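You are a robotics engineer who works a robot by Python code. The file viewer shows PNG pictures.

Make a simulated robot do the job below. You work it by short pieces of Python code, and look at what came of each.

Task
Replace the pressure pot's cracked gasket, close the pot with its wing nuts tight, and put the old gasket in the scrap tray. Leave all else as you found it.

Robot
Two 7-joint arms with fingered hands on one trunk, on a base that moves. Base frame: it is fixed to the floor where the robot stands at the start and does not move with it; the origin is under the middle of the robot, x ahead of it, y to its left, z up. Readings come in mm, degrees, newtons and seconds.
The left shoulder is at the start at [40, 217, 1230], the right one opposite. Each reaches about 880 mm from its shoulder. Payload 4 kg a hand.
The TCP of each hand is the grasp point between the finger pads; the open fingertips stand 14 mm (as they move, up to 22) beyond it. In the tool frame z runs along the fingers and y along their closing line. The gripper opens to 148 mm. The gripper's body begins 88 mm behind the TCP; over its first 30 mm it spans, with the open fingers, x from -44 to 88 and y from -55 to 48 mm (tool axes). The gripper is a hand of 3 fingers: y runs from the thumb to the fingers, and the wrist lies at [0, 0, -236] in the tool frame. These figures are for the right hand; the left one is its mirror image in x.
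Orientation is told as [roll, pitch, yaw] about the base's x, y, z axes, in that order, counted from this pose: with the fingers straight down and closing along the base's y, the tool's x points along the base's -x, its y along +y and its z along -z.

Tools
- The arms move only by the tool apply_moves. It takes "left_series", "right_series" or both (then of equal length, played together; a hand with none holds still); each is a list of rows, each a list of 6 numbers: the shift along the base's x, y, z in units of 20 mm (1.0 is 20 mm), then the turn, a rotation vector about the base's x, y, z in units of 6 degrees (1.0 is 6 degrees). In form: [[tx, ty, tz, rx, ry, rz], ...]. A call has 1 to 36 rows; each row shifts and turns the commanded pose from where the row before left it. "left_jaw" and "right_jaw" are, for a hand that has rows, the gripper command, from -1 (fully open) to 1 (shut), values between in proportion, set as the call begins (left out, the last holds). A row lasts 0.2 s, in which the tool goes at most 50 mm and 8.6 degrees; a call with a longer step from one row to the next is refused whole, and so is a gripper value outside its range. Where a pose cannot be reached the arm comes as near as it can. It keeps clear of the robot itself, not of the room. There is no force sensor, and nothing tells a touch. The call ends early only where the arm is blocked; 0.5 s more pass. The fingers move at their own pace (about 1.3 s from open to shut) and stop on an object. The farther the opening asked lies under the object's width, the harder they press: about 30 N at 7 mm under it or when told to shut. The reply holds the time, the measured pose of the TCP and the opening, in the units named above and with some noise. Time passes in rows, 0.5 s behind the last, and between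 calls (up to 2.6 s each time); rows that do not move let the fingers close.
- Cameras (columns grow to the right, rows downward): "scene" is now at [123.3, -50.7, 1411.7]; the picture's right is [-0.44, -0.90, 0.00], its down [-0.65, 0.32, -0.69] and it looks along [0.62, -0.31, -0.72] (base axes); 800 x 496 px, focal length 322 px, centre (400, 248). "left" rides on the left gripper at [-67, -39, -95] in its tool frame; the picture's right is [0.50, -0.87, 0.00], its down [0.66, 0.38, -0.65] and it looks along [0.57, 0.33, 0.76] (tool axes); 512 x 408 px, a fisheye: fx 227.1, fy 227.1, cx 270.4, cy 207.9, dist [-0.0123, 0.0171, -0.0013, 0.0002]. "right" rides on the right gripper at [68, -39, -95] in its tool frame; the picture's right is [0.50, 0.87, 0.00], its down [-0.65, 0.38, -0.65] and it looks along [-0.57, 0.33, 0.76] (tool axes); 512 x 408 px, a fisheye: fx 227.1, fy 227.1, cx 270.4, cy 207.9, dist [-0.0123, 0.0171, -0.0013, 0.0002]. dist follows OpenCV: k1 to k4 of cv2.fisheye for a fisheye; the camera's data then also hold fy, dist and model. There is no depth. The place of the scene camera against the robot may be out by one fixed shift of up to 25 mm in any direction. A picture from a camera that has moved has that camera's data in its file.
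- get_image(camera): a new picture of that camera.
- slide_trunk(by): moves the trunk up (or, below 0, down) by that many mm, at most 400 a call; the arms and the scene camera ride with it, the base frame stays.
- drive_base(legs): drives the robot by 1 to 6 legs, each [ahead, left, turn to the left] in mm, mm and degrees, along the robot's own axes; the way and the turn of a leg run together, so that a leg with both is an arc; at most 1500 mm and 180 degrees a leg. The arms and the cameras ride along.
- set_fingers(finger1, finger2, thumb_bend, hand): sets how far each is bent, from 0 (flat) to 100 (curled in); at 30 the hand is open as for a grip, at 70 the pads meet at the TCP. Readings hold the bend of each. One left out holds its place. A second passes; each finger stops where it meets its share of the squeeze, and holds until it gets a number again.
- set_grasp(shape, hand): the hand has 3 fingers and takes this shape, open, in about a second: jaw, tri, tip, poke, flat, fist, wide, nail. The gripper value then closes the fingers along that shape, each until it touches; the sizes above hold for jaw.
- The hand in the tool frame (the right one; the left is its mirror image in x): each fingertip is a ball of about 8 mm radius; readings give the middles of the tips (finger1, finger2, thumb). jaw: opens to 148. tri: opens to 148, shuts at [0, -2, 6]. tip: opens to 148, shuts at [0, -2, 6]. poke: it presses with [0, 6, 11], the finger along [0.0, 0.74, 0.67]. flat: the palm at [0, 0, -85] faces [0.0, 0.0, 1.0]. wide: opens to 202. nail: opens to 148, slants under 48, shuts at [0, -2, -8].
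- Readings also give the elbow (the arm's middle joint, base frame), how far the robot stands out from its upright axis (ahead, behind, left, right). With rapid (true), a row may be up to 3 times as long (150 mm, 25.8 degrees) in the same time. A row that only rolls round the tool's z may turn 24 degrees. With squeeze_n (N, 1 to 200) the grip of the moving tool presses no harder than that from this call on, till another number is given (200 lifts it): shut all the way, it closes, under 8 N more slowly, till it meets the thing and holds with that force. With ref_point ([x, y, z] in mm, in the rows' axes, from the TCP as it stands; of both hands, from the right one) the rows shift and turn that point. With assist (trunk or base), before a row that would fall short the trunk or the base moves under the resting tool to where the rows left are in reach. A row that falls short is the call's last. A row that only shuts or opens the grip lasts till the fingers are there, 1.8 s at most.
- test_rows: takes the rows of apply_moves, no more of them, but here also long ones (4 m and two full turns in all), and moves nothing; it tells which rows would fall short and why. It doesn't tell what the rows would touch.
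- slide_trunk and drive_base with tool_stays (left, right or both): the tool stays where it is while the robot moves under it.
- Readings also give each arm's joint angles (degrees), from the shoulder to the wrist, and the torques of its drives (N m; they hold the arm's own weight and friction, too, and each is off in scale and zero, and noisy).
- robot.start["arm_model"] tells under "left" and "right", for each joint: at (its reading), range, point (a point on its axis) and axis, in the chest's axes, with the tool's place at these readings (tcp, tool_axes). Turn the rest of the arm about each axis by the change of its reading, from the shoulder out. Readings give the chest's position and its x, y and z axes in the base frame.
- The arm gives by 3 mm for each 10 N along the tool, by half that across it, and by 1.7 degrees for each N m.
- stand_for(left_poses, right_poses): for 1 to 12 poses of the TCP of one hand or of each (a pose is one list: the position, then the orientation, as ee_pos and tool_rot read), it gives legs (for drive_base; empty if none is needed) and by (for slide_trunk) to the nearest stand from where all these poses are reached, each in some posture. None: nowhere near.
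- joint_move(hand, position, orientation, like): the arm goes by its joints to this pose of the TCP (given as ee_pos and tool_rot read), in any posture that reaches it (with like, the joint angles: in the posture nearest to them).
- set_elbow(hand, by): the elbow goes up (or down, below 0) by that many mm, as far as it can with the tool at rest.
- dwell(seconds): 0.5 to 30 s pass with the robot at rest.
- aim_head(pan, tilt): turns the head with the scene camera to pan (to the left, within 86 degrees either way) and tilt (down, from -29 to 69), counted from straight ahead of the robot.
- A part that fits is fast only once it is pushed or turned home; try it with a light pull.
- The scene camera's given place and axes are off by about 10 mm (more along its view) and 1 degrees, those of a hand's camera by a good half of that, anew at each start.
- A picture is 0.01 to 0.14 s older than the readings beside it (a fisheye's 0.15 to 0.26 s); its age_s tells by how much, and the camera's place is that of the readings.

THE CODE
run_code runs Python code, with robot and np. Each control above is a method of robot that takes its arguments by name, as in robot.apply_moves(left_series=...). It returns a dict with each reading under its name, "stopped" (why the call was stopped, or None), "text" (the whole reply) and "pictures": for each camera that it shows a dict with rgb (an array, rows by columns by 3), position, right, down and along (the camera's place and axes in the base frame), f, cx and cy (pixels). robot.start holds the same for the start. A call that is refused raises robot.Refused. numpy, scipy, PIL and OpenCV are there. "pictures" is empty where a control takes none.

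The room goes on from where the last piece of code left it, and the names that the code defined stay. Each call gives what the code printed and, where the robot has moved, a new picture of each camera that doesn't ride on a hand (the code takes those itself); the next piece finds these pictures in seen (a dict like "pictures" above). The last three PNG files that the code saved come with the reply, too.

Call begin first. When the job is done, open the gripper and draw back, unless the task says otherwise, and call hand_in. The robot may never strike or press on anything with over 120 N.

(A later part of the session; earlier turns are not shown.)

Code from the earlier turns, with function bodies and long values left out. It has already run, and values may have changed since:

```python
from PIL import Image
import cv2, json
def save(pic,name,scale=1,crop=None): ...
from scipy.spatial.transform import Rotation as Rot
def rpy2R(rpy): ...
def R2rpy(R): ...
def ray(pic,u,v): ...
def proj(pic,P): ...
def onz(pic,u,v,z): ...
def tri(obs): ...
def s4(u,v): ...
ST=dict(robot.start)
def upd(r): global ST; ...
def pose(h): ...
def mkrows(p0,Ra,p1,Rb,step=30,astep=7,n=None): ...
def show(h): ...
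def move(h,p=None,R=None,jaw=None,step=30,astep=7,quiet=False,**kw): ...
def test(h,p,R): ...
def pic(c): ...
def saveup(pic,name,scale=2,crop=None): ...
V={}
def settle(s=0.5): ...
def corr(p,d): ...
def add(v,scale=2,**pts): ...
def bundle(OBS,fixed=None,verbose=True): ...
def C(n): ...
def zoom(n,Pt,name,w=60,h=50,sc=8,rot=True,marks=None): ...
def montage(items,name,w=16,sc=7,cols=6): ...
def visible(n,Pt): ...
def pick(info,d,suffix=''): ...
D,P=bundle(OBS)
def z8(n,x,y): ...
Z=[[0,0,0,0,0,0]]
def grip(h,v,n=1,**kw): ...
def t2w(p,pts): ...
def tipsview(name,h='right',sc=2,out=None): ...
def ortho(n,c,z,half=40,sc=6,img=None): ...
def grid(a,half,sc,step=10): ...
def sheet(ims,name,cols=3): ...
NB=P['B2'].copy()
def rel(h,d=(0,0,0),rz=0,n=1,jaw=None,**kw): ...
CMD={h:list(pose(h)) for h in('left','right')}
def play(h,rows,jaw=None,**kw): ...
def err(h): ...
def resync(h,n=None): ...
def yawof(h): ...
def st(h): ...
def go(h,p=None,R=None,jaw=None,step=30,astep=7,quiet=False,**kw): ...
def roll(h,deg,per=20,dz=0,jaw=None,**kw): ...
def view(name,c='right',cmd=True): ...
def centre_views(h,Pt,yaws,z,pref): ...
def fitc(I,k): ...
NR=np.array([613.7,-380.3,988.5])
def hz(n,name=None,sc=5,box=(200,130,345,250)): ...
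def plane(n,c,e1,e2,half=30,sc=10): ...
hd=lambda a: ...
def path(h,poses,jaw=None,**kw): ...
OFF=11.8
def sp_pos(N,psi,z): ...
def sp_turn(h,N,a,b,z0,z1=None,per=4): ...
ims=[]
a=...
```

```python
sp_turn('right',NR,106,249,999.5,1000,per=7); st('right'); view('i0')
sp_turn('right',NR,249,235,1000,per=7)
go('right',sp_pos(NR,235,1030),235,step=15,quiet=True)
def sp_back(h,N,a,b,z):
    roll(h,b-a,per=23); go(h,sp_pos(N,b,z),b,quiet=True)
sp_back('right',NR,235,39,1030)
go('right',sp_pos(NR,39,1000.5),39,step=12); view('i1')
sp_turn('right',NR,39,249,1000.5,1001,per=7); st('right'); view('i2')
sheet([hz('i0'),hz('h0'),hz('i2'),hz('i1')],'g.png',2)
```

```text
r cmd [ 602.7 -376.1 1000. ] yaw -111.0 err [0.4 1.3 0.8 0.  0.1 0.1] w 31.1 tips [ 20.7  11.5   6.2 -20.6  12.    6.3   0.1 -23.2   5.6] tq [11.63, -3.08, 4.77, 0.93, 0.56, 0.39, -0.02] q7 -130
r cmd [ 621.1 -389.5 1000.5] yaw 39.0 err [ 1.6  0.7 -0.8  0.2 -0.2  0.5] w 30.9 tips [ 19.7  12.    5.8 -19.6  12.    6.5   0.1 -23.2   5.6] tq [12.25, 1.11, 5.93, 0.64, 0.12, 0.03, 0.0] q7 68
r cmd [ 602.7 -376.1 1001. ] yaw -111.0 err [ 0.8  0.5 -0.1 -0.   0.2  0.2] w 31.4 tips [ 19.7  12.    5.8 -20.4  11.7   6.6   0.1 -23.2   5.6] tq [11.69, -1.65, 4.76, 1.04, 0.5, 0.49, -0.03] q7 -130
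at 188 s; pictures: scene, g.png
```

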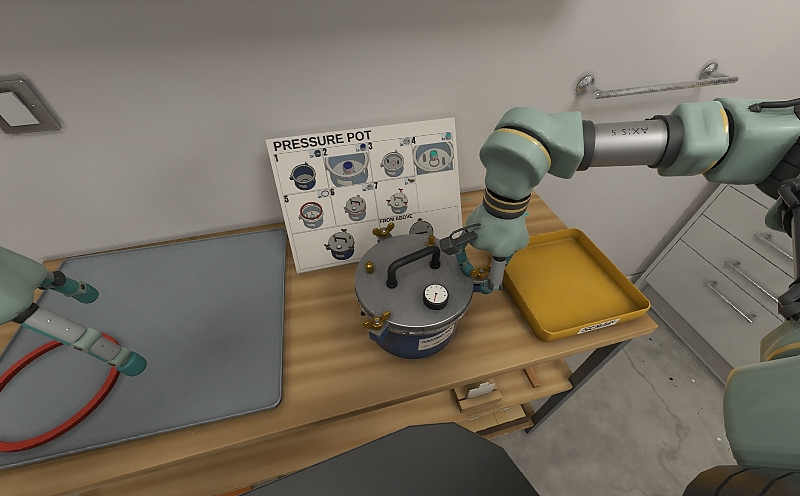

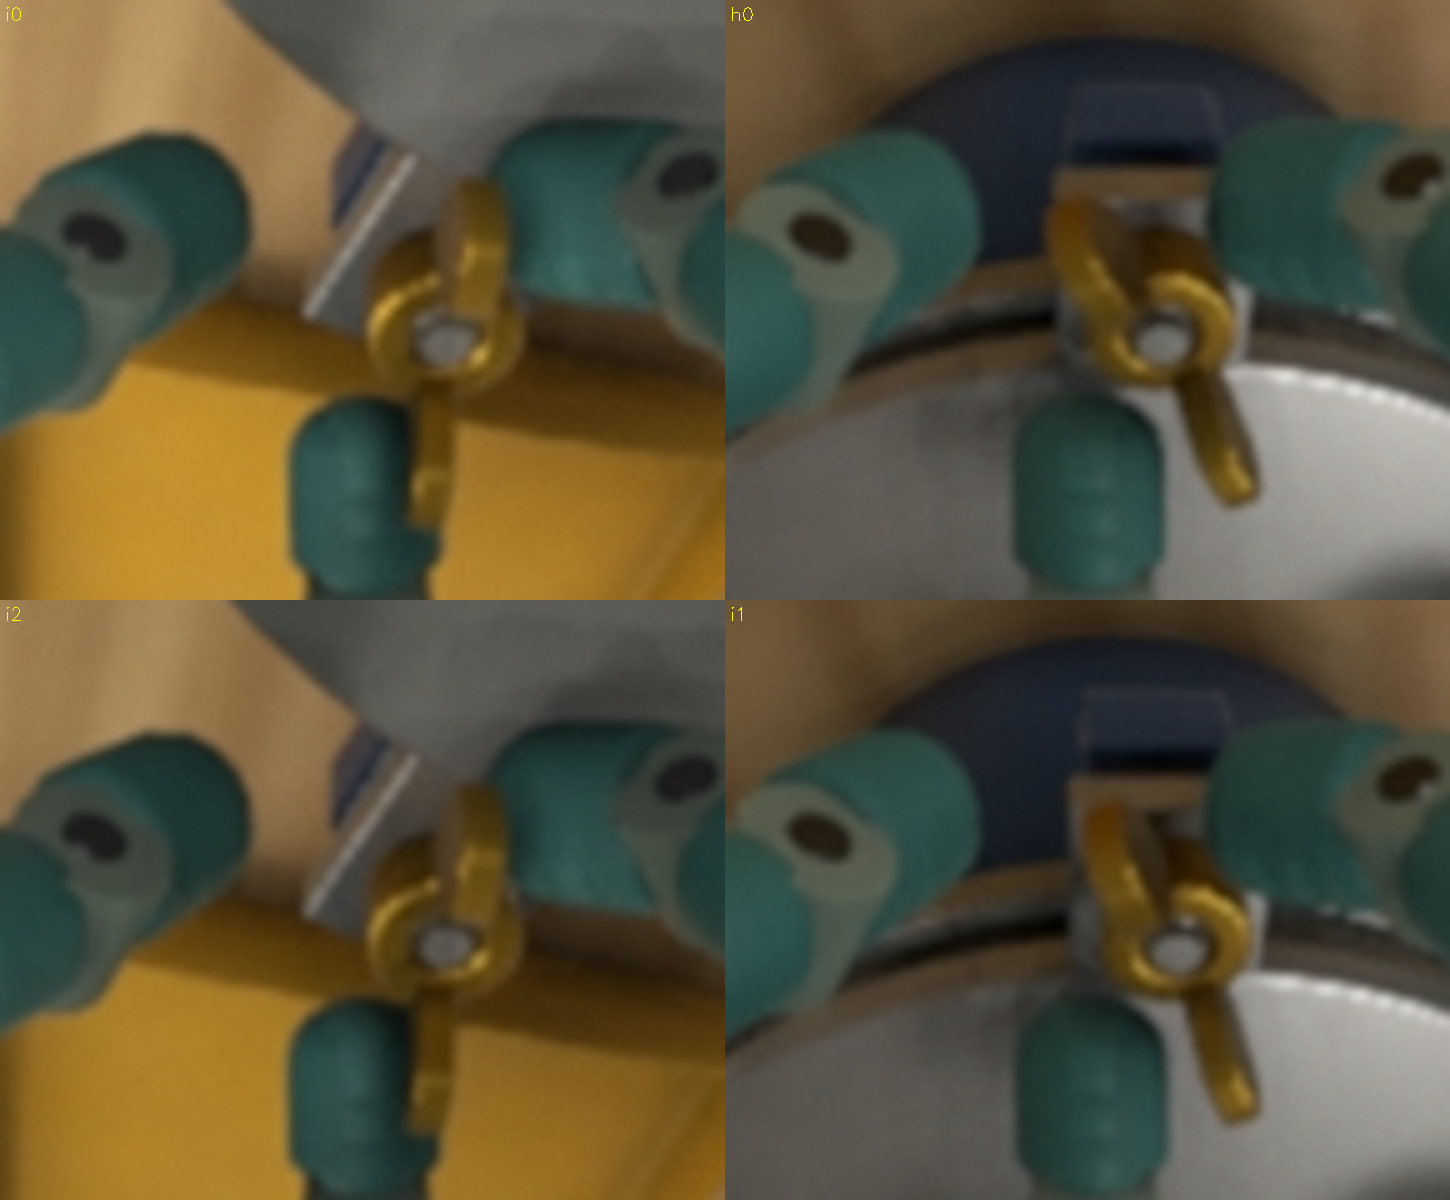

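```python
sp_turn('right',NR,249,235,1001,per=7)
go('right',sp_pos(NR,235,1030),235,step=15,quiet=True)
grip('right',0.15)
go('right',[NR[0],NR[1],1030],235,quiet=True); roll('right',219-235)
ns=centre_views('right',NR,[219,159,99,39],1008,'Ra')
I=montage([(n,'R4',NR) for n in ns],'m1.png',w=20,sc=8,cols=4)
sheet([plane('R2',NR,hd(99),[0,0,1]),plane('Ra1',NR,hd(99),[0,0,1])],'g.png',2)
```

```text
right jaw 0.15 w 62.4 bend [53.0, 53.0, 53.0] tips [[34.1, 20.1, 6.0], [-34.0, 19.9, 6.2], [-0.3, -39.4, 5.5]]
at 197 s; pictures: scene, m1.png, g.png
```

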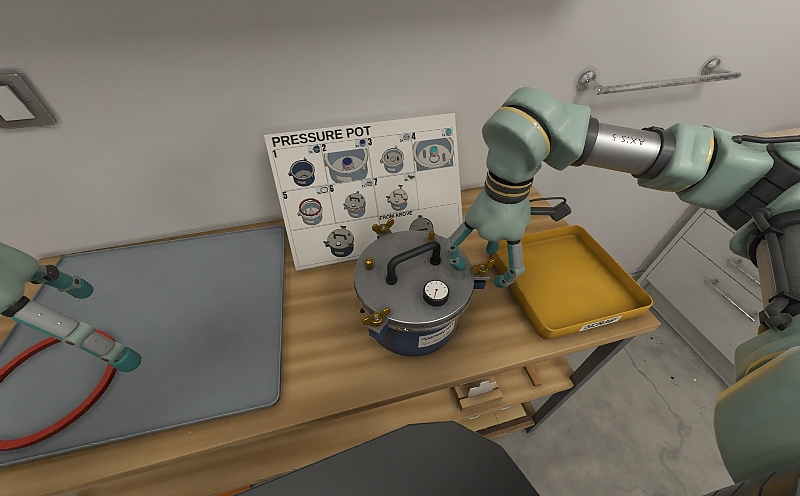

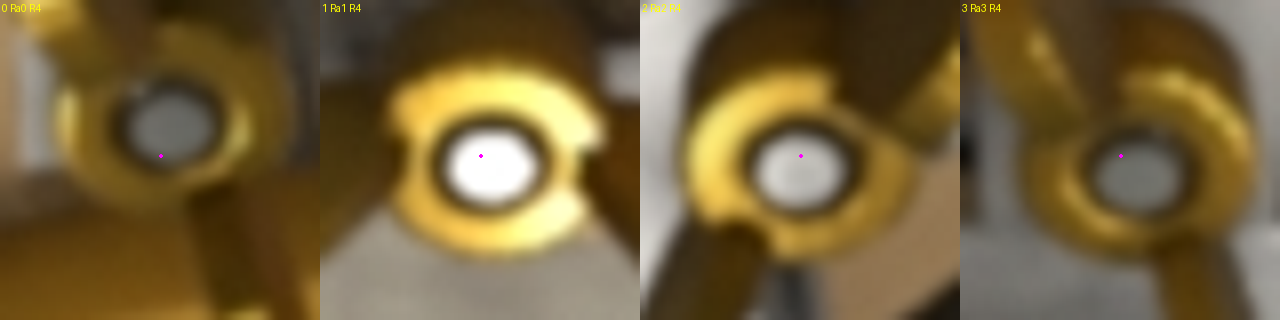

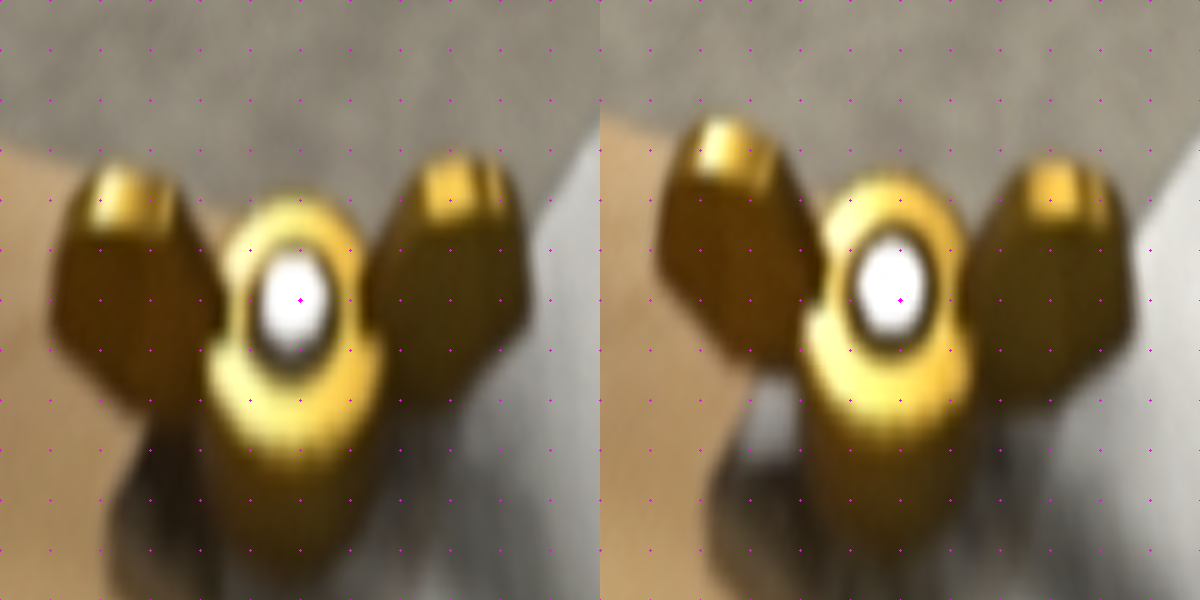

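```python
_view=view
def view(name,c='right',cmd=True,wait=0.5):
    if wait: settle(wait)
    return _view(name,c,cmd)
ns=centre_views('right',NR,[9,69,129,189,249],1008,'Rb')
I=montage([(n,'R5',NR) for n in ns],'m1.png',w=16,sc=8,cols=5)
```

```text
at 205 s; pictures: scene, m1.png
```

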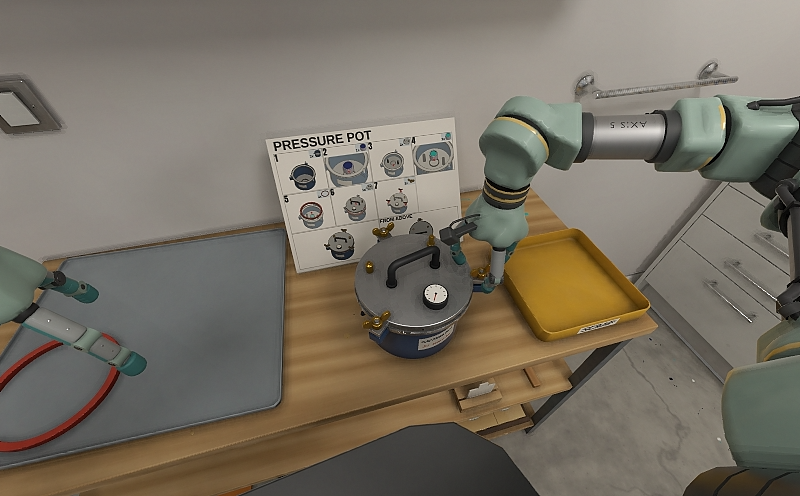

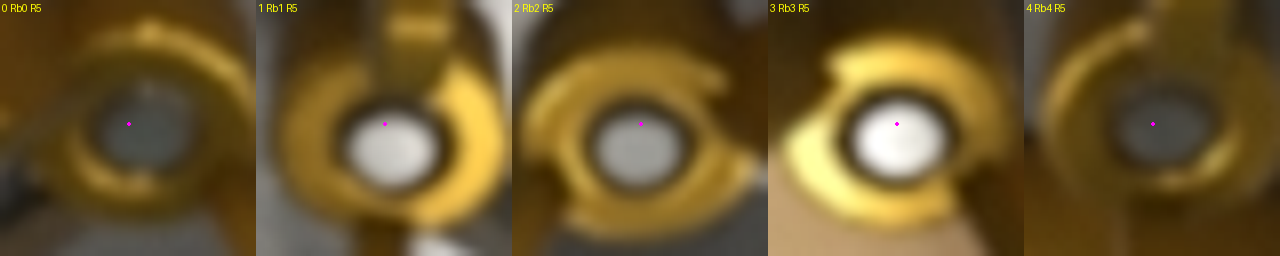

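```python
pick(I,{0:(146,132),1:(392,149),2:(637,149),3:(900,139),4:(1164,130)})
NR=fitc(I,'R5')
roll('right',93-249)
go('right',[NR[0],NR[1],998.5],93,step=5)
view('g0')
grip('right',1,squeeze_n=6); settle(); st('right')
view('g1')
roll('right',45,per=15); st('right'); view('g2')
roll('right',51,per=15); st('right'); view('g3')
sheet([hz('g0'),hz('g1'),hz('g2'),hz('g3')],'g.png',2)
```

```text
tri (array([ 613.4, -379.7,  990.5]), [0.9, 0.4, 0.4, 0.9, 1.1])
fit [613.46, -379.59, 990.46, 0.65] [ 0.1  1.2  0.4 -0.3  0.6 -0.6 -0.5 -0.4 -0.6  0.1]
r cmd [ 613.5 -379.6  998.5] yaw 93.0 err [-0.2  0.2 -0.4 -0.   0.   0.4] w 62.4 tips [ 34.1  20.1   6.  -34.   19.9   6.2  -0.3 -39.4   5.5] tq [11.58, 0.39, 5.78, 0.66, 0.07, -0.09, -0.01] q7 18
right jaw 1 w 18.5 bend [66.0, 66.0, 66.0] tips [[12.8, 9.2, 5.4], [-14.4, 8.7, 3.4], [0.5, -15.7, 6.1]]
r cmd [ 613.5 -379.6  998.5] yaw 93.0 err [ 0.6  0.3 -1.  -0.   0.   0.4] w 17.4 tips [ 12.8   8.1   4.7 -14.4   8.7   3.4   0.6 -14.9   5.9] tq [12.25, 0.56, 5.89, 1.34, 0.26, 0.03, 0.06] q7 18
r cmd [ 613.5 -379.6  998.5] yaw 138.0 err [ 1.9 -0.5 -1.7  0.2  0.1  0.2] w 16.7 tips [ 12.8   7.    5.6 -14.2   9.    4.6   0.6 -14.9   5.9] tq [11.67, 0.03, 5.59, 1.6, 0.63, 0.03, -0.05] q7 -25
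r cmd [ 613.5 -379.6  998.5] yaw -171.0 err [ 2.  -0.3 -1.9  0.2  0.2  0.2] w 17.9 tips [ 11.9   8.3   5.  -14.7   7.9   5.4  -0.7 -16.4   6. ] tq [12.04, -1.1, 5.21, 1.83, 0.94, 0.4, -0.03] q7 -74
at 216 s; pictures: scene, g.png
```

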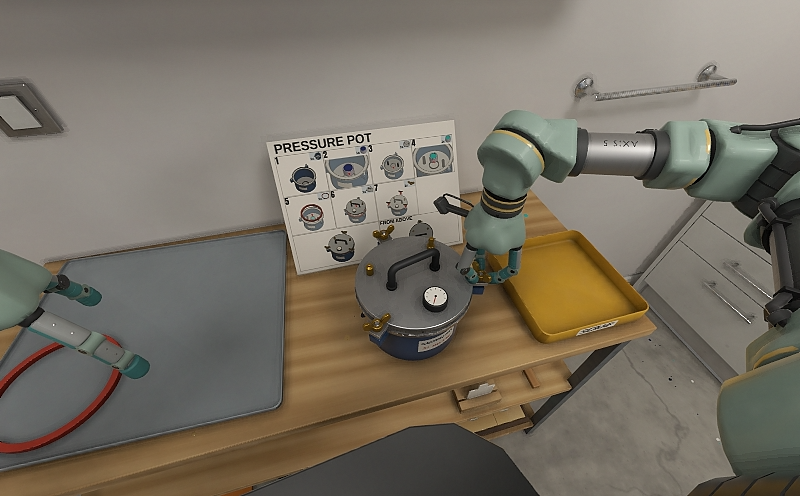

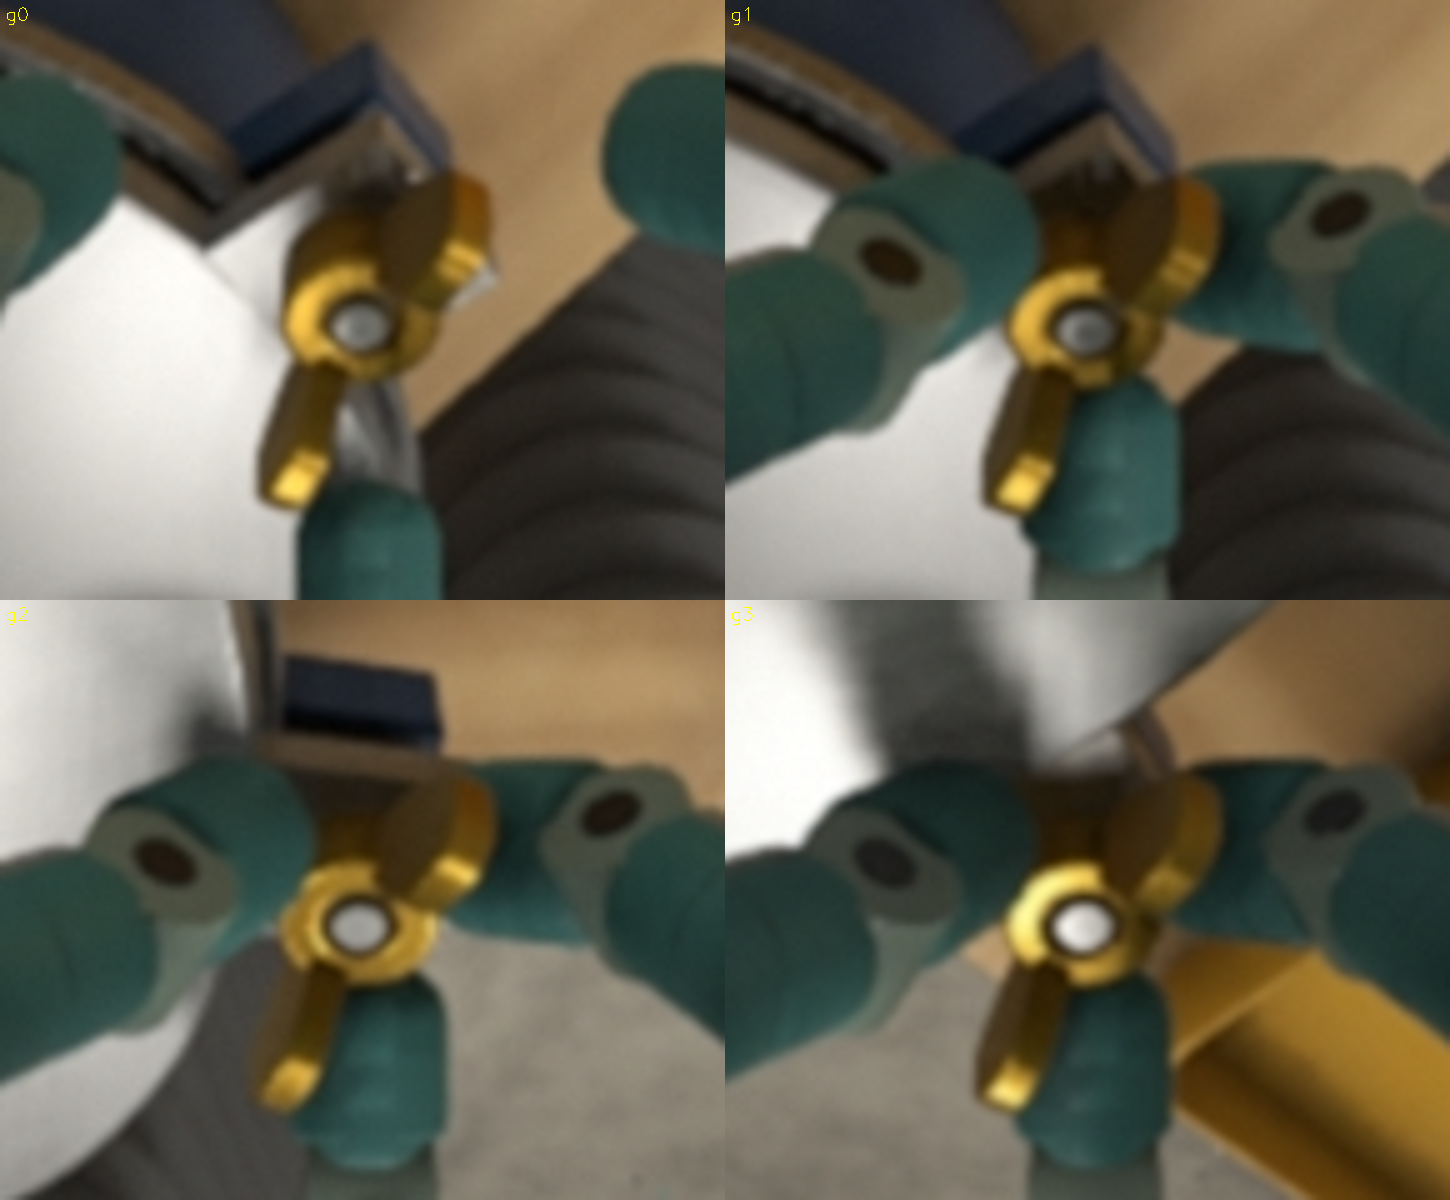

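```python
def nutshift(a,b,box=(250,178,292,232)):
    def f(n):
        x=V[n]['rgb'].astype(np.float32); return cv2.resize(x,None,fx=4,fy=4,interpolation=cv2.INTER_CUBIC)
    A,B=f(a),f(b); x0,y0,x1,y1=[4*v for v in box]; m=48
    r=cv2.matchTemplate(B[y0-m:y1+m,x0-m:x1+m],A[y0:y1,x0:x1],cv2.TM_CCOEFF_NORMED); _,mx,_,l=cv2.minMaxLoc(r)
    return (l[0]-m)/4,(l[1]-m)/4,round(mx,2)
def pulltest(h,tag,dz=3.5):
    view(tag+'a',h); q0=np.array(ST[h+'_joint torques'])
    rel(h,(0,0,dz),n=2); view(tag+'b',h)
    s=nutshift(tag+'a',tag+'b'); print(tag,'shift',s,'err',err(h)[:3],'dq',(np.array(ST[h+'_joint torques'])-q0)[:5],'tips',np.array(ST[h+'_fingertips']).ravel())
    return s
pulltest('right','p0')
def unstroke(N,z,a=9,h='right',tag='p'):
    rel(h,(0,0,z+4-CMD[h][0][2]),jaw=0.15,n=3) if False else None
    play(h,Z,0.15)
    go(h,[N[0],N[1],z+4],yawof(h),quiet=True)
    cur=yawof(h)%360; cur=cur-360 if cur>290 else cur
    roll(h,a-cur,per=23)
    go(h,[N[0],N[1],z],a,quiet=True)
    play(h,Z,1,squeeze_n=6)
    roll(h,180,per=15); st(h)
    return pulltest(h,tag)
unstroke(NR,999.3,tag='p1')
sheet([hz('p0a'),hz('p0b'),hz('p1a'),hz('p1b')],'g.png',2)
```

```text
p0 shift (-0.25, -1.5, 0.99) err [-0.2  0.2 -2.7] dq [1.5 0.4 1.1 0.  0. ] tips [ 13.1   7.    6.1 -14.7   7.9   5.4  -0.7 -16.4   6. ]
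r cmd [ 613.5 -379.6  999.3] yaw -171.0 err [ 0.4 -0.6 -0.7  0.  -0.1  0.5] w 15.8 tips [ 10.4   8.8   5.9 -13.8   8.4   4.6   0.2 -15.4   6.8] tq [11.98, -1.6, 5.51, 1.31, 0.99, 0.22, -0.04] q7 -74
p1 shift (0.0, -1.25, 0.99) err [ 0.8 -0.9 -2.7] dq [ 2.  -0.8  1.4 -0.1 -0. ] tips [ 10.7   9.1   6.8 -14.1   7.9   5.7   0.2 -15.4   6.8]
at 229 s; pictures: scene, g.png
```

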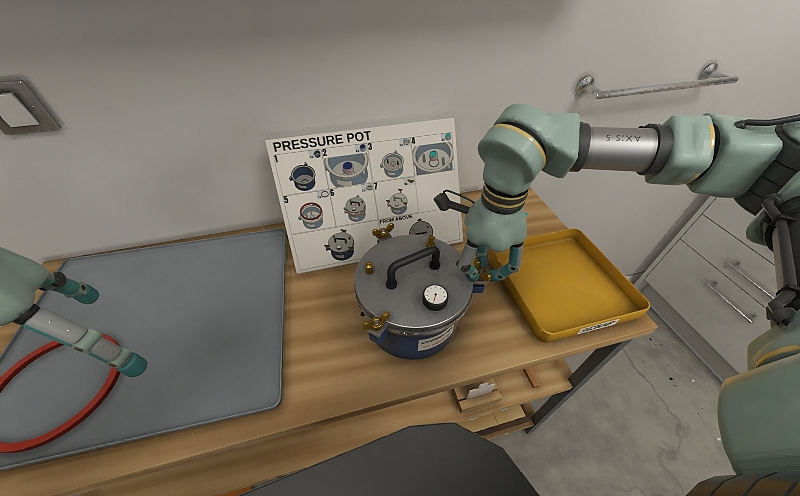

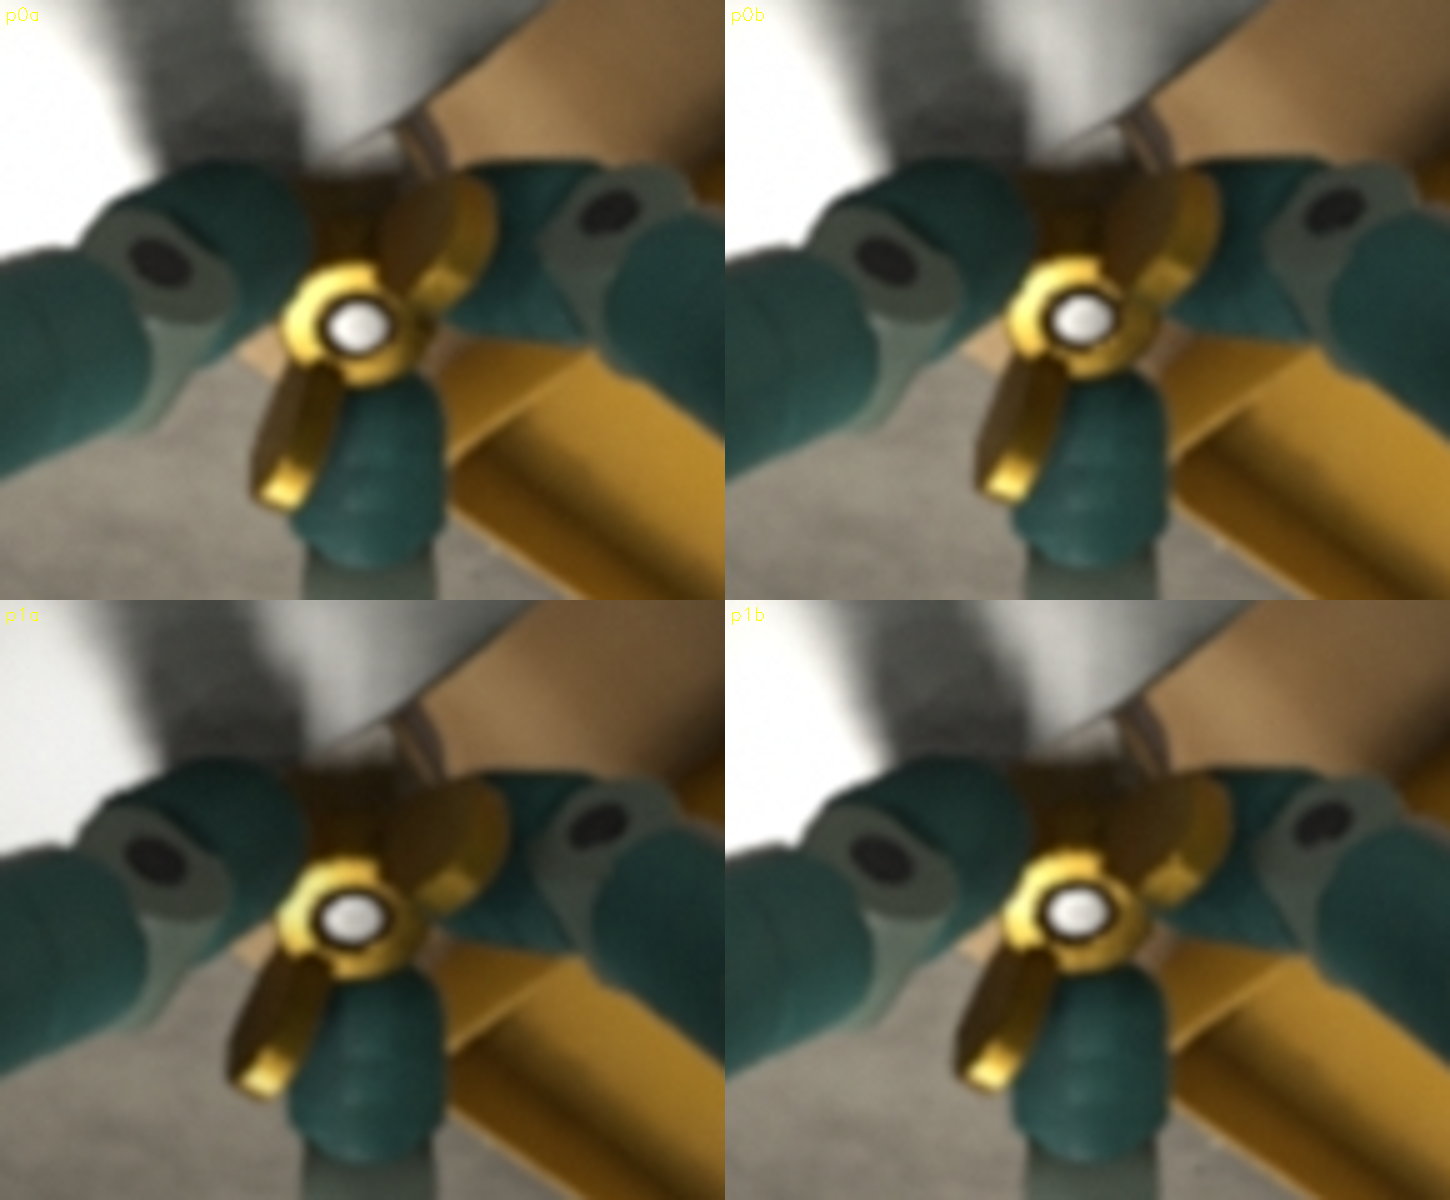

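```python
zz=999.2; k=2; ims=[]
for i in range(4):
    s=unstroke(NR,zz,tag='p%d'%k); ims.append(hz('p%db'%k,sc=3)); k+=1; zz+=0.6
    if s[1]>-0.6 or s[2]<0.9: break
sheet(ims,'g.png',2)
```

```text
r cmd [ 613.5 -379.6  999.2] yaw -171.0 err [-1.1  0.1 -1.5 -0.   0.   0.3] w 16.6 tips [ 15.2   9.    3.4 -12.1   6.9   5.5  -0.8 -14.1   6. ] tq [12.43, -1.67, 5.95, 0.5, -0.14, -0.37, 0.04] q7 -74
p2 shift (0.0, -1.0, 0.99) err [-0.6 -0.5 -3.2] dq [ 1.8 -0.1  1.8  0.  -0. ] tips [ 15.6   9.    4.9 -13.7   6.8   5.7  -0.5 -14.8   6.2]
r cmd [ 613.5 -379.6  999.8] yaw -171.0 err [ 0.   1.8 -0.1  0.2  0.3 -0. ] w 17.6 tips [ 15.8   9.8   4.1 -12.    6.9   5.2  -0.6 -14.5   6.3] tq [12.93, -1.8, 5.91, -0.4, -0.41, -0.51, -0.04] q7 -74
p3 shift (-0.75, -1.75, 0.98) err [-2.5  0.9 -1.5] dq [ 2.2  0.3  1.5 -0.2 -0. ] tips [ 16.   10.6   3.5 -12.6   7.4   4.3  -0.6 -14.5   6.3]
r cmd [ 613.5 -379.6 1000.4] yaw -171.0 err [-1.4 -0.3 -0.3  0.   0.4  0.5] w 17.7 tips [ 17.4  10.6   4.7 -11.9   6.9   5.    0.  -15.5   5.5] tq [13.09, -1.24, 6.11, 0.12, -0.55, -0.66, -0.01] q7 -75
p4 shift (0.25, -0.5, 0.97) err [ 0.4  0.3 -2.6] dq [ 0.6 -0.7  0.4  0.1  0.1] tips [ 17.4  10.6   4.7 -11.9   6.9   5.    0.  -15.5   5.5]
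at 263 s; pictures: scene, g.png
```

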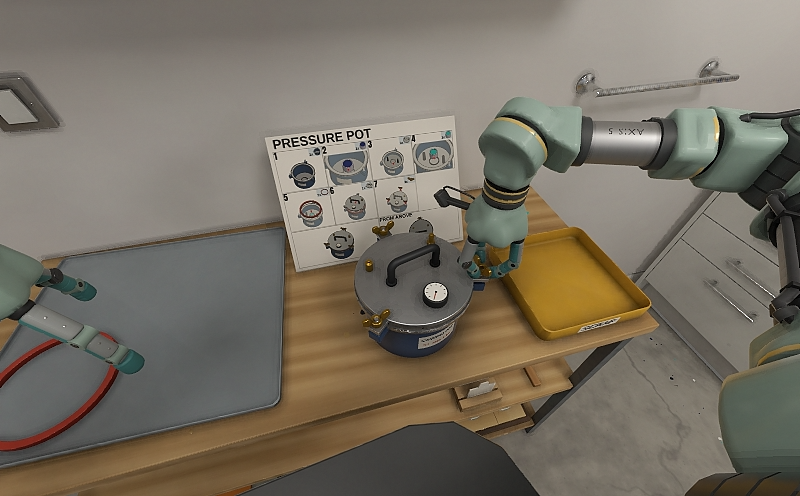

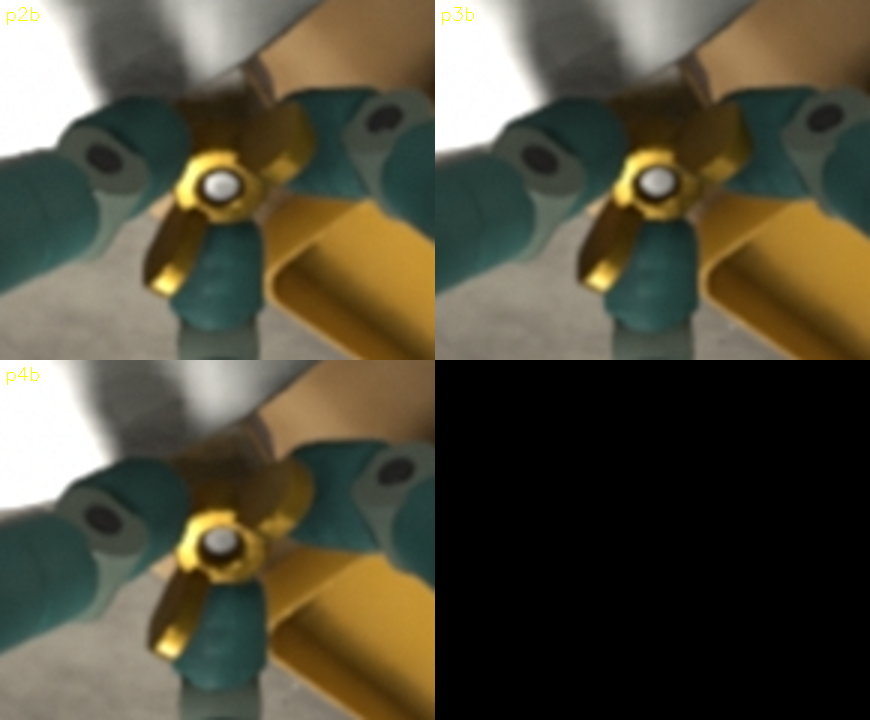

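```python
ims=[hz('p4a',sc=3),hz('p4b',sc=3)]
for i in range(4):
    s=pulltest('right','q%d'%i,dz=3); ims.append(hz('q%db'%i,sc=3))
    if s[1]<-1.5: break
sheet(ims,'g.png',3)
```

```text
q0 shift (0.25, -0.5, 0.92) err [-1.3  0.8 -0.4] dq [-0.5  0.3 -0.4  0.2  0.2] tips [ 17.4  10.6   4.7 -11.5   7.5   5.1   0.  -15.5   5.5]
q1 shift (0.5, -0.25, 0.99) err [-0.7  1.3 -0.6] dq [-0.4  0.5 -0.3  0.3  0.3] tips [ 17.4  10.6   4.7 -11.5   7.5   5.1   0.3 -14.5   5.3]
q2 shift (0.0, 0.0, 0.99) err [-0.5  1.1 -0.5] dq [ 0.2 -0.4 -0.   0.   0. ] tips [ 17.4  10.6   4.7 -11.5   7.5   5.1   0.3 -14.5   5.3]
q3 shift (0.0, 0.0, 1.0) err [-1.1 -0.6 -0.3] dq [-0.1  0.2 -0.  -0.1  0. ] tips [ 17.4  10.6   4.7 -11.5   7.5   5.1   0.3 -14.5   5.3]
at 270 s; pictures: scene, g.png
```

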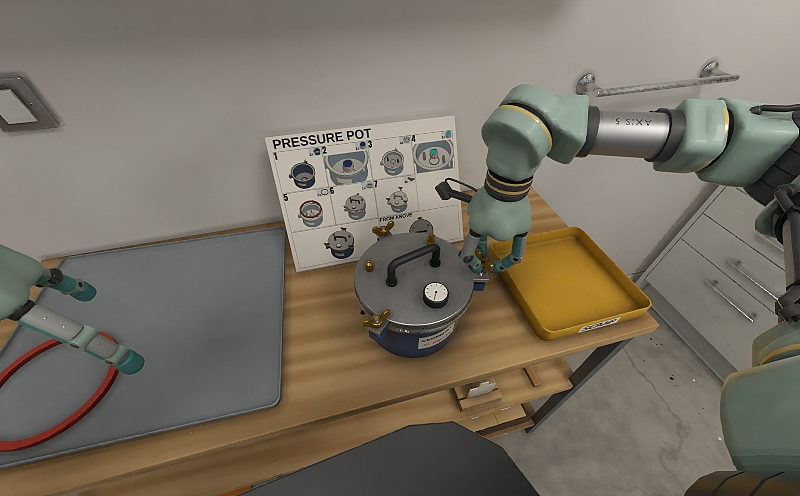

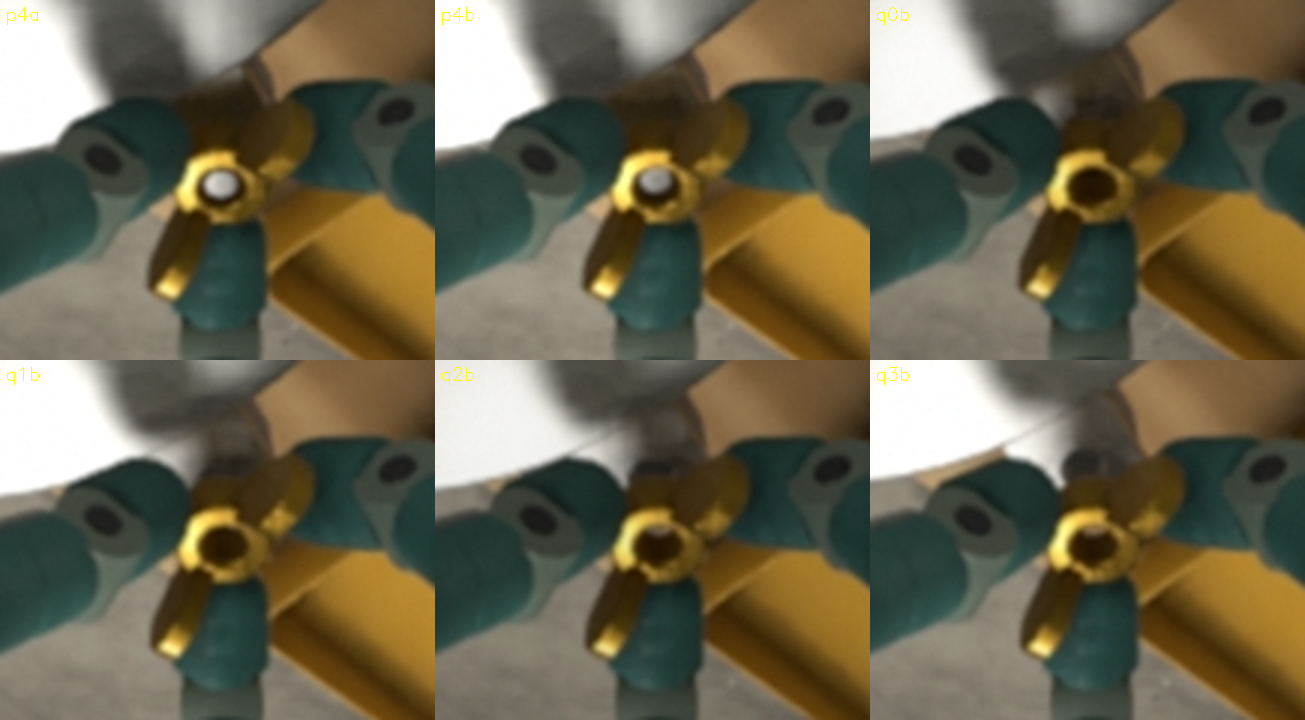

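```python
rel('right',(0,0,24),n=3); view('r0')
go('right',[NR[0],NR[1],1085],189,step=15)
roll('right',51,per=12)
PK=[np.array([745.,-70]),np.array([665.,-62]),np.array([585.,-55])]
print(test('right',[745,-70,860],[0,0,240]))
go('right',[660,-100,1085],240,step=20)
go('right',[*PK[0],1040],240,step=20)
go('right',[*PK[0],900],240,step=15); view('r1')
save(V['r1'],'r1.png',2); Image.fromarray(hz('r0')).save('g.png')
```

```text
r cmd [ 613.5 -379.6 1085. ] yaw -171.0 err [-0.1  0.8  2.4 -0.   0.1  0.3] w 18.2 tips [ 17.4  10.6   4.7 -11.5   7.5   5.1   0.3 -14.5   5.3] tq [12.63, -3.72, 5.89, -0.63, 0.16, 0.08, 0.02] q7 -82
every row is in reach
right fingertips at the last pose, as now bent (base frame): [[763.0, -60.0, 855.0], [745.0, -83.0, 854.0], [733.0, -63.0, 853.0]]
r cmd [ 660. -100. 1085.] yaw -120.0 err [ 0.6 -0.4 -0.5  0.1  0.3  0.1] w 18.2 tips [ 17.4  10.6   4.7 -11.5   7.5   5.1   0.3 -14.5   5.3] tq [16.88, 0.84, 5.97, -0.57, 0.12, -0.01, 0.0] q7 -104
r cmd [ 745.  -70. 1040.] yaw -120.0 err [-0.1  1.1 -2.1 -0.1  0.2  0.2] w 18.9 tips [ 17.6  10.9   5.4 -11.5   7.5   5.1   0.3 -14.5   5.3] tq [18.66, 1.02, 5.7, -0.25, 0.05, -0.06, 0.08] q7 -118
r cmd [745. -70. 900.] yaw -120.0 err [ 0.7 -0.9  0.9 -0.1  0.   0.2] w 18.9 tips [ 17.6  10.9   5.4 -11.5   7.5   5.1   0.3 -14.5   5.3] tq [18.81, -0.45, 5.41, 0.73, 0.03, -0.08, 0.07] q7 -113
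at 283 s; pictures: scene, r1.png, g.png
```

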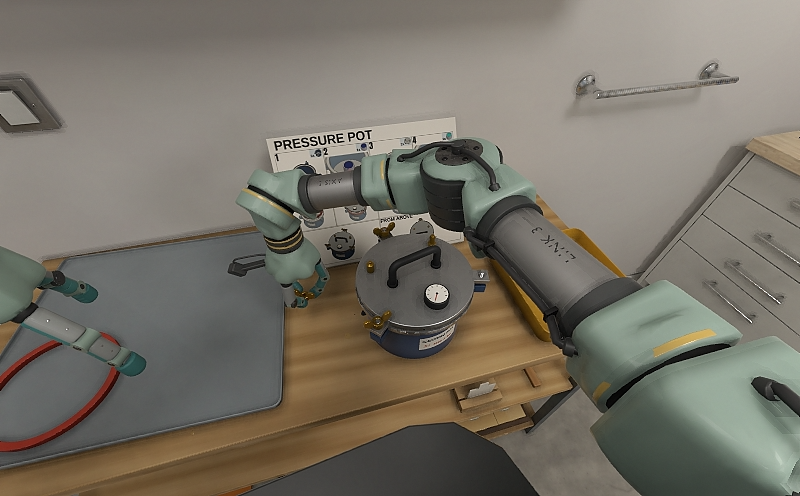

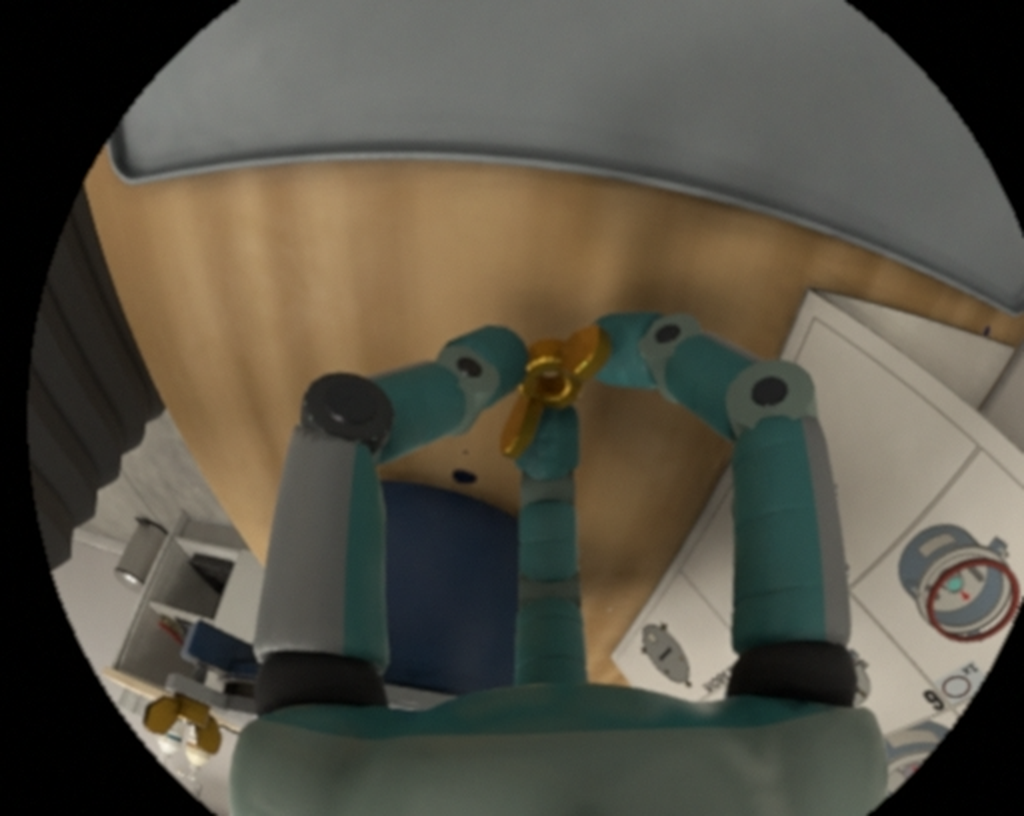

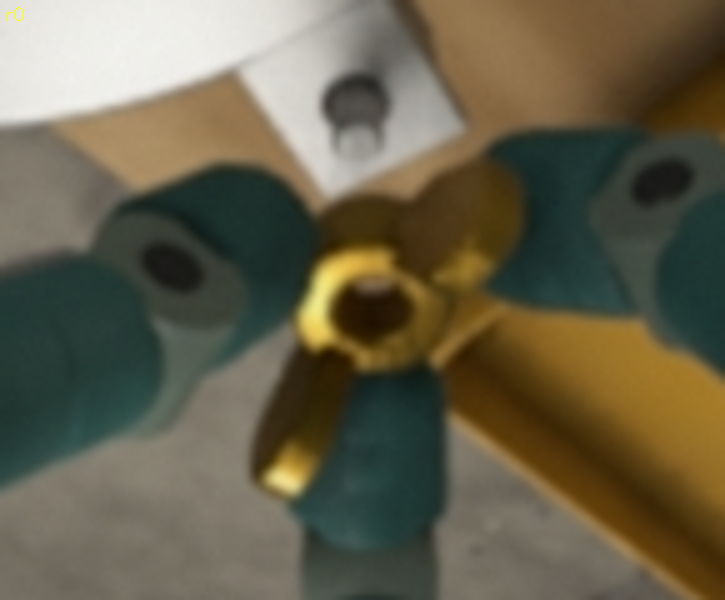

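```python
def jac(h):
    M=robot.start['arm_model'][h]; q=np.array(ST[h+'_joint angles'])-np.array(M['at'])
    Rr=np.eye(3); t=np.zeros(3); ax=[];pt=[]
    for i in range(7):
        a=Rr@np.array(M['axis'][i]); p=Rr@np.array(M['point'][i])+t; ax.append(a); pt.append(p)
        Ri=Rot.from_rotvec(a/np.linalg.norm(a)*q[i],degrees=True).as_matrix(); Rr=Ri@Rr; t=Ri@(t-p)+p
    tcp=Rr@np.array(M['tcp'])+t; A=np.array(ST['chest axes']).T
    J=np.array([np.r_[A@np.cross(a,tcp-p)/1000,A@a] for a,p in zip(ax,pt)])
    return J,A@tcp+np.array(ST['chest position'])
SIG=np.array([.4,.45,.12,.3,.05,.05,.04])
def tq(h): return np.array(ST[h+'_joint torques'])
def force(h,t0,t=None):
    J,_=jac(h); d=-((tq(h) if t is None else t)-t0)
    A=np.vstack([J/SIG[:,None],np.c_[np.zeros((3,3)),np.eye(3)/np.array([.1,.1,.5])]]); b=np.r_[d/SIG,0,0,0]
    return np.linalg.lstsq(A,b,rcond=None)[0]
def tare(h,n=2):
    a=[]
    for i in range(n): settle(); a.append(tq(h))
    return np.mean(a,0)
def touchdown(h,zmin,step=1.5,F=2.5,verbose=True,t0=None):
    if t0 is None:
        rel(h,(0,0,-step)); t0=tare(h)
    while CMD[h][0][2]-step>=zmin-1e-6:
        rel(h,(0,0,-step)); f=force(h,t0)
        if verbose: print('z %.1f F %s ez %.1f'%(CMD[h][0][2],f[:3],err(h)[2]))
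        if f[2]>F: return True
    return False
print(jac('right')[1])
go('right',[*PK[0],874],240,step=8)
touchdown('right',848); view('r2'); Image.fromarray(hz('r2')).save('g.png'); st('right')
```

```text
[741.  -68.3 904.6]
r cmd [745. -70. 874.] yaw -120.0 err [-0.2 -1.1 -1.6 -0.1  0.   0.2] w 18.9 tips [ 17.6  10.9   5.4 -11.5   7.5   5.1   0.3 -14.5   5.3] tq [18.61, -0.98, 5.44, 0.41, 0.13, -0.09, -0.01] q7 -112
z 871.0 F [-0.5 -0.1  1.2] ez -1.1
z 869.5 F [-0.5 -0.1  1. ] ez -1.4
z 868.0 F [-0.3 -0.5  1. ] ez 0.2
z 866.5 F [-0.3 -0.5  1.2] ez -0.7
z 865.0 F [-0.3 -0.2  1.1] ez 0.2
z 863.5 F [-0.4 -0.4  1.1] ez -1.5
z 862.0 F [-0.3 -0.3  1.3] ez -0.5
z 860.5 F [-0.3 -0.3  1.3] ez 1.1
z 859.0 F [-0.4 -0.3  1.4] ez -0.6
z 857.5 F [-0.4 -0.3  1.6] ez 0.5
z 856.0 F [ 0.1 -0.5  1.1] ez -0.1
z 854.5 F [-0.1  0.3  1.4] ez 0.6
z 853.0 F [-0.9 -0.8  3.8] ez 2.0
r cmd [745. -70. 853.] yaw -120.0 err [ 1.1  0.2  2.1 -0.   0.1  0.2] w 17.0 tips [ 17.6  10.9   5.4 -11.5   7.5   5.1   0.3 -14.5   5.3] tq [17.71, -0.89, 4.59, 0.48, 0.02, -0.23, 0.0] q7 -113
at 294 s; pictures: scene, g.png
```

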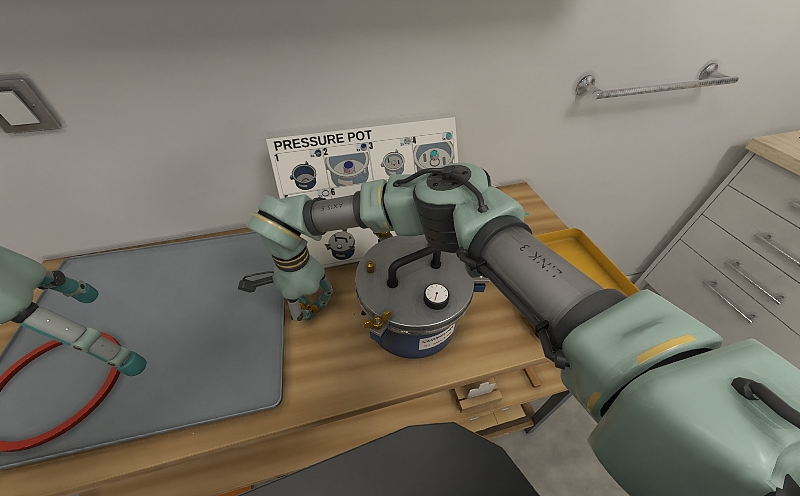

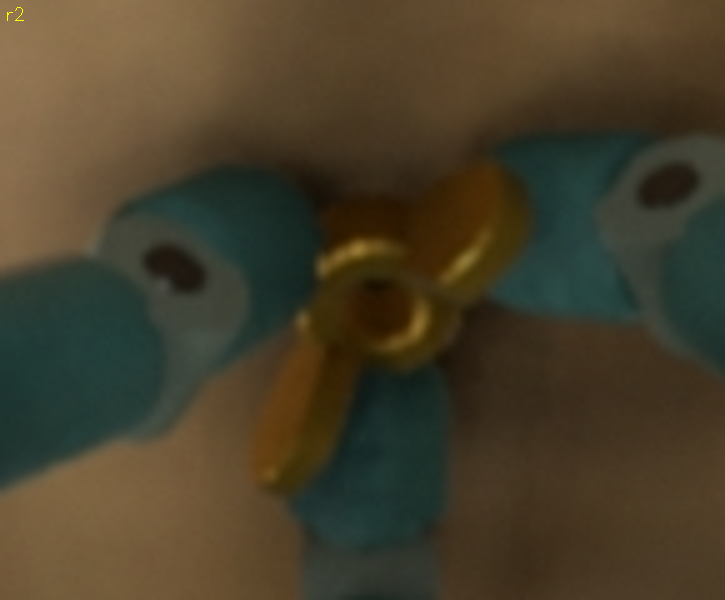

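```python
print(ST['right_elbow'])
rel('right',(0,0,1.2))
grip('right',0.62); grip('right',0.35); view('r3')
rel('right',(0,0,32),n=4); view('r4')
sheet([hz('r3'),hz('r4',box=(200,100,345,220))],'g.png',2)
```

```text
[594.0, -292.8, 1174.6]
right jaw 0.62 w 29.4 bend [60.0, 64.0, 63.0] tips [[23.1, 12.9, 5.6], [-16.8, 9.6, 4.7], [-0.1, -19.2, 4.8]]
right jaw 0.35 w 51.8 bend [56.0, 57.0, 56.0] tips [[29.4, 17.3, 5.6], [-26.4, 15.8, 6.1], [0.0, -33.8, 5.8]]
at 299 s; pictures: scene, g.png
```

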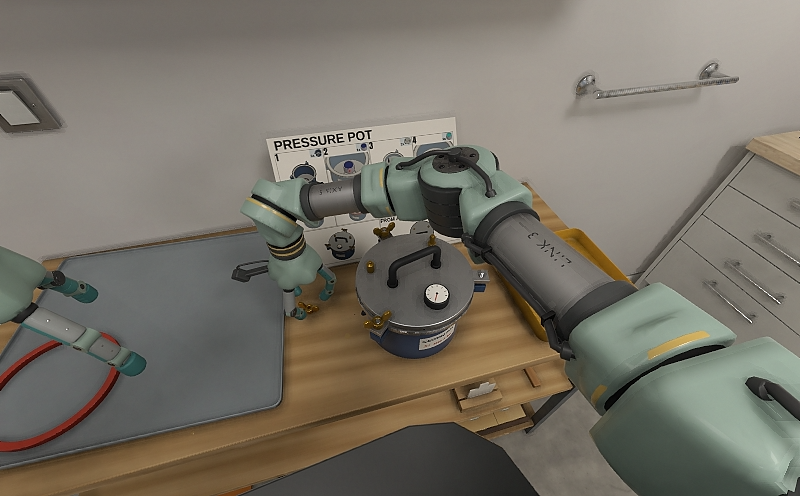

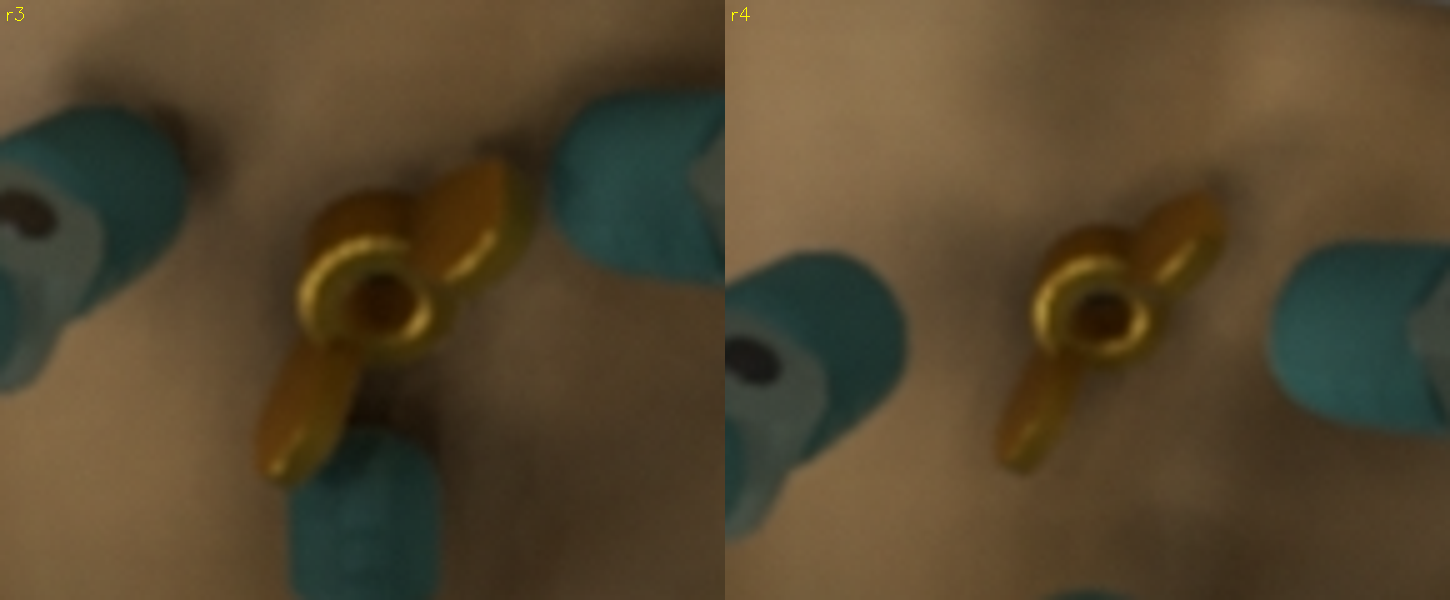

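```python
go('right',[*PK[0],1075],240,step=25,jaw=0.15,quiet=True)
go('right',[NB[0],NB[1],1075],240,step=25,quiet=True)
roll('right',-21)
ns=centre_views('right',NB,[219,159,99,39],1010,'Ba'); st('right')
I=montage([(n,'B5',NB) for n in ns],'m1.png',w=18,sc=8,cols=4)
```

```text
r cmd [ 774.  -249.3 1010. ] yaw 39.0 err [-0.4 -0.4 -0.4 -0.1  0.2  0.5] w 62.9 tips [ 34.2  19.7   6.1 -34.   20.5   6.3   0.  -40.4   5.3] tq [19.03, 0.02, 5.8, 1.16, 0.09, 0.0, -0.02] q7 60
at 311 s; pictures: scene, m1.png
```

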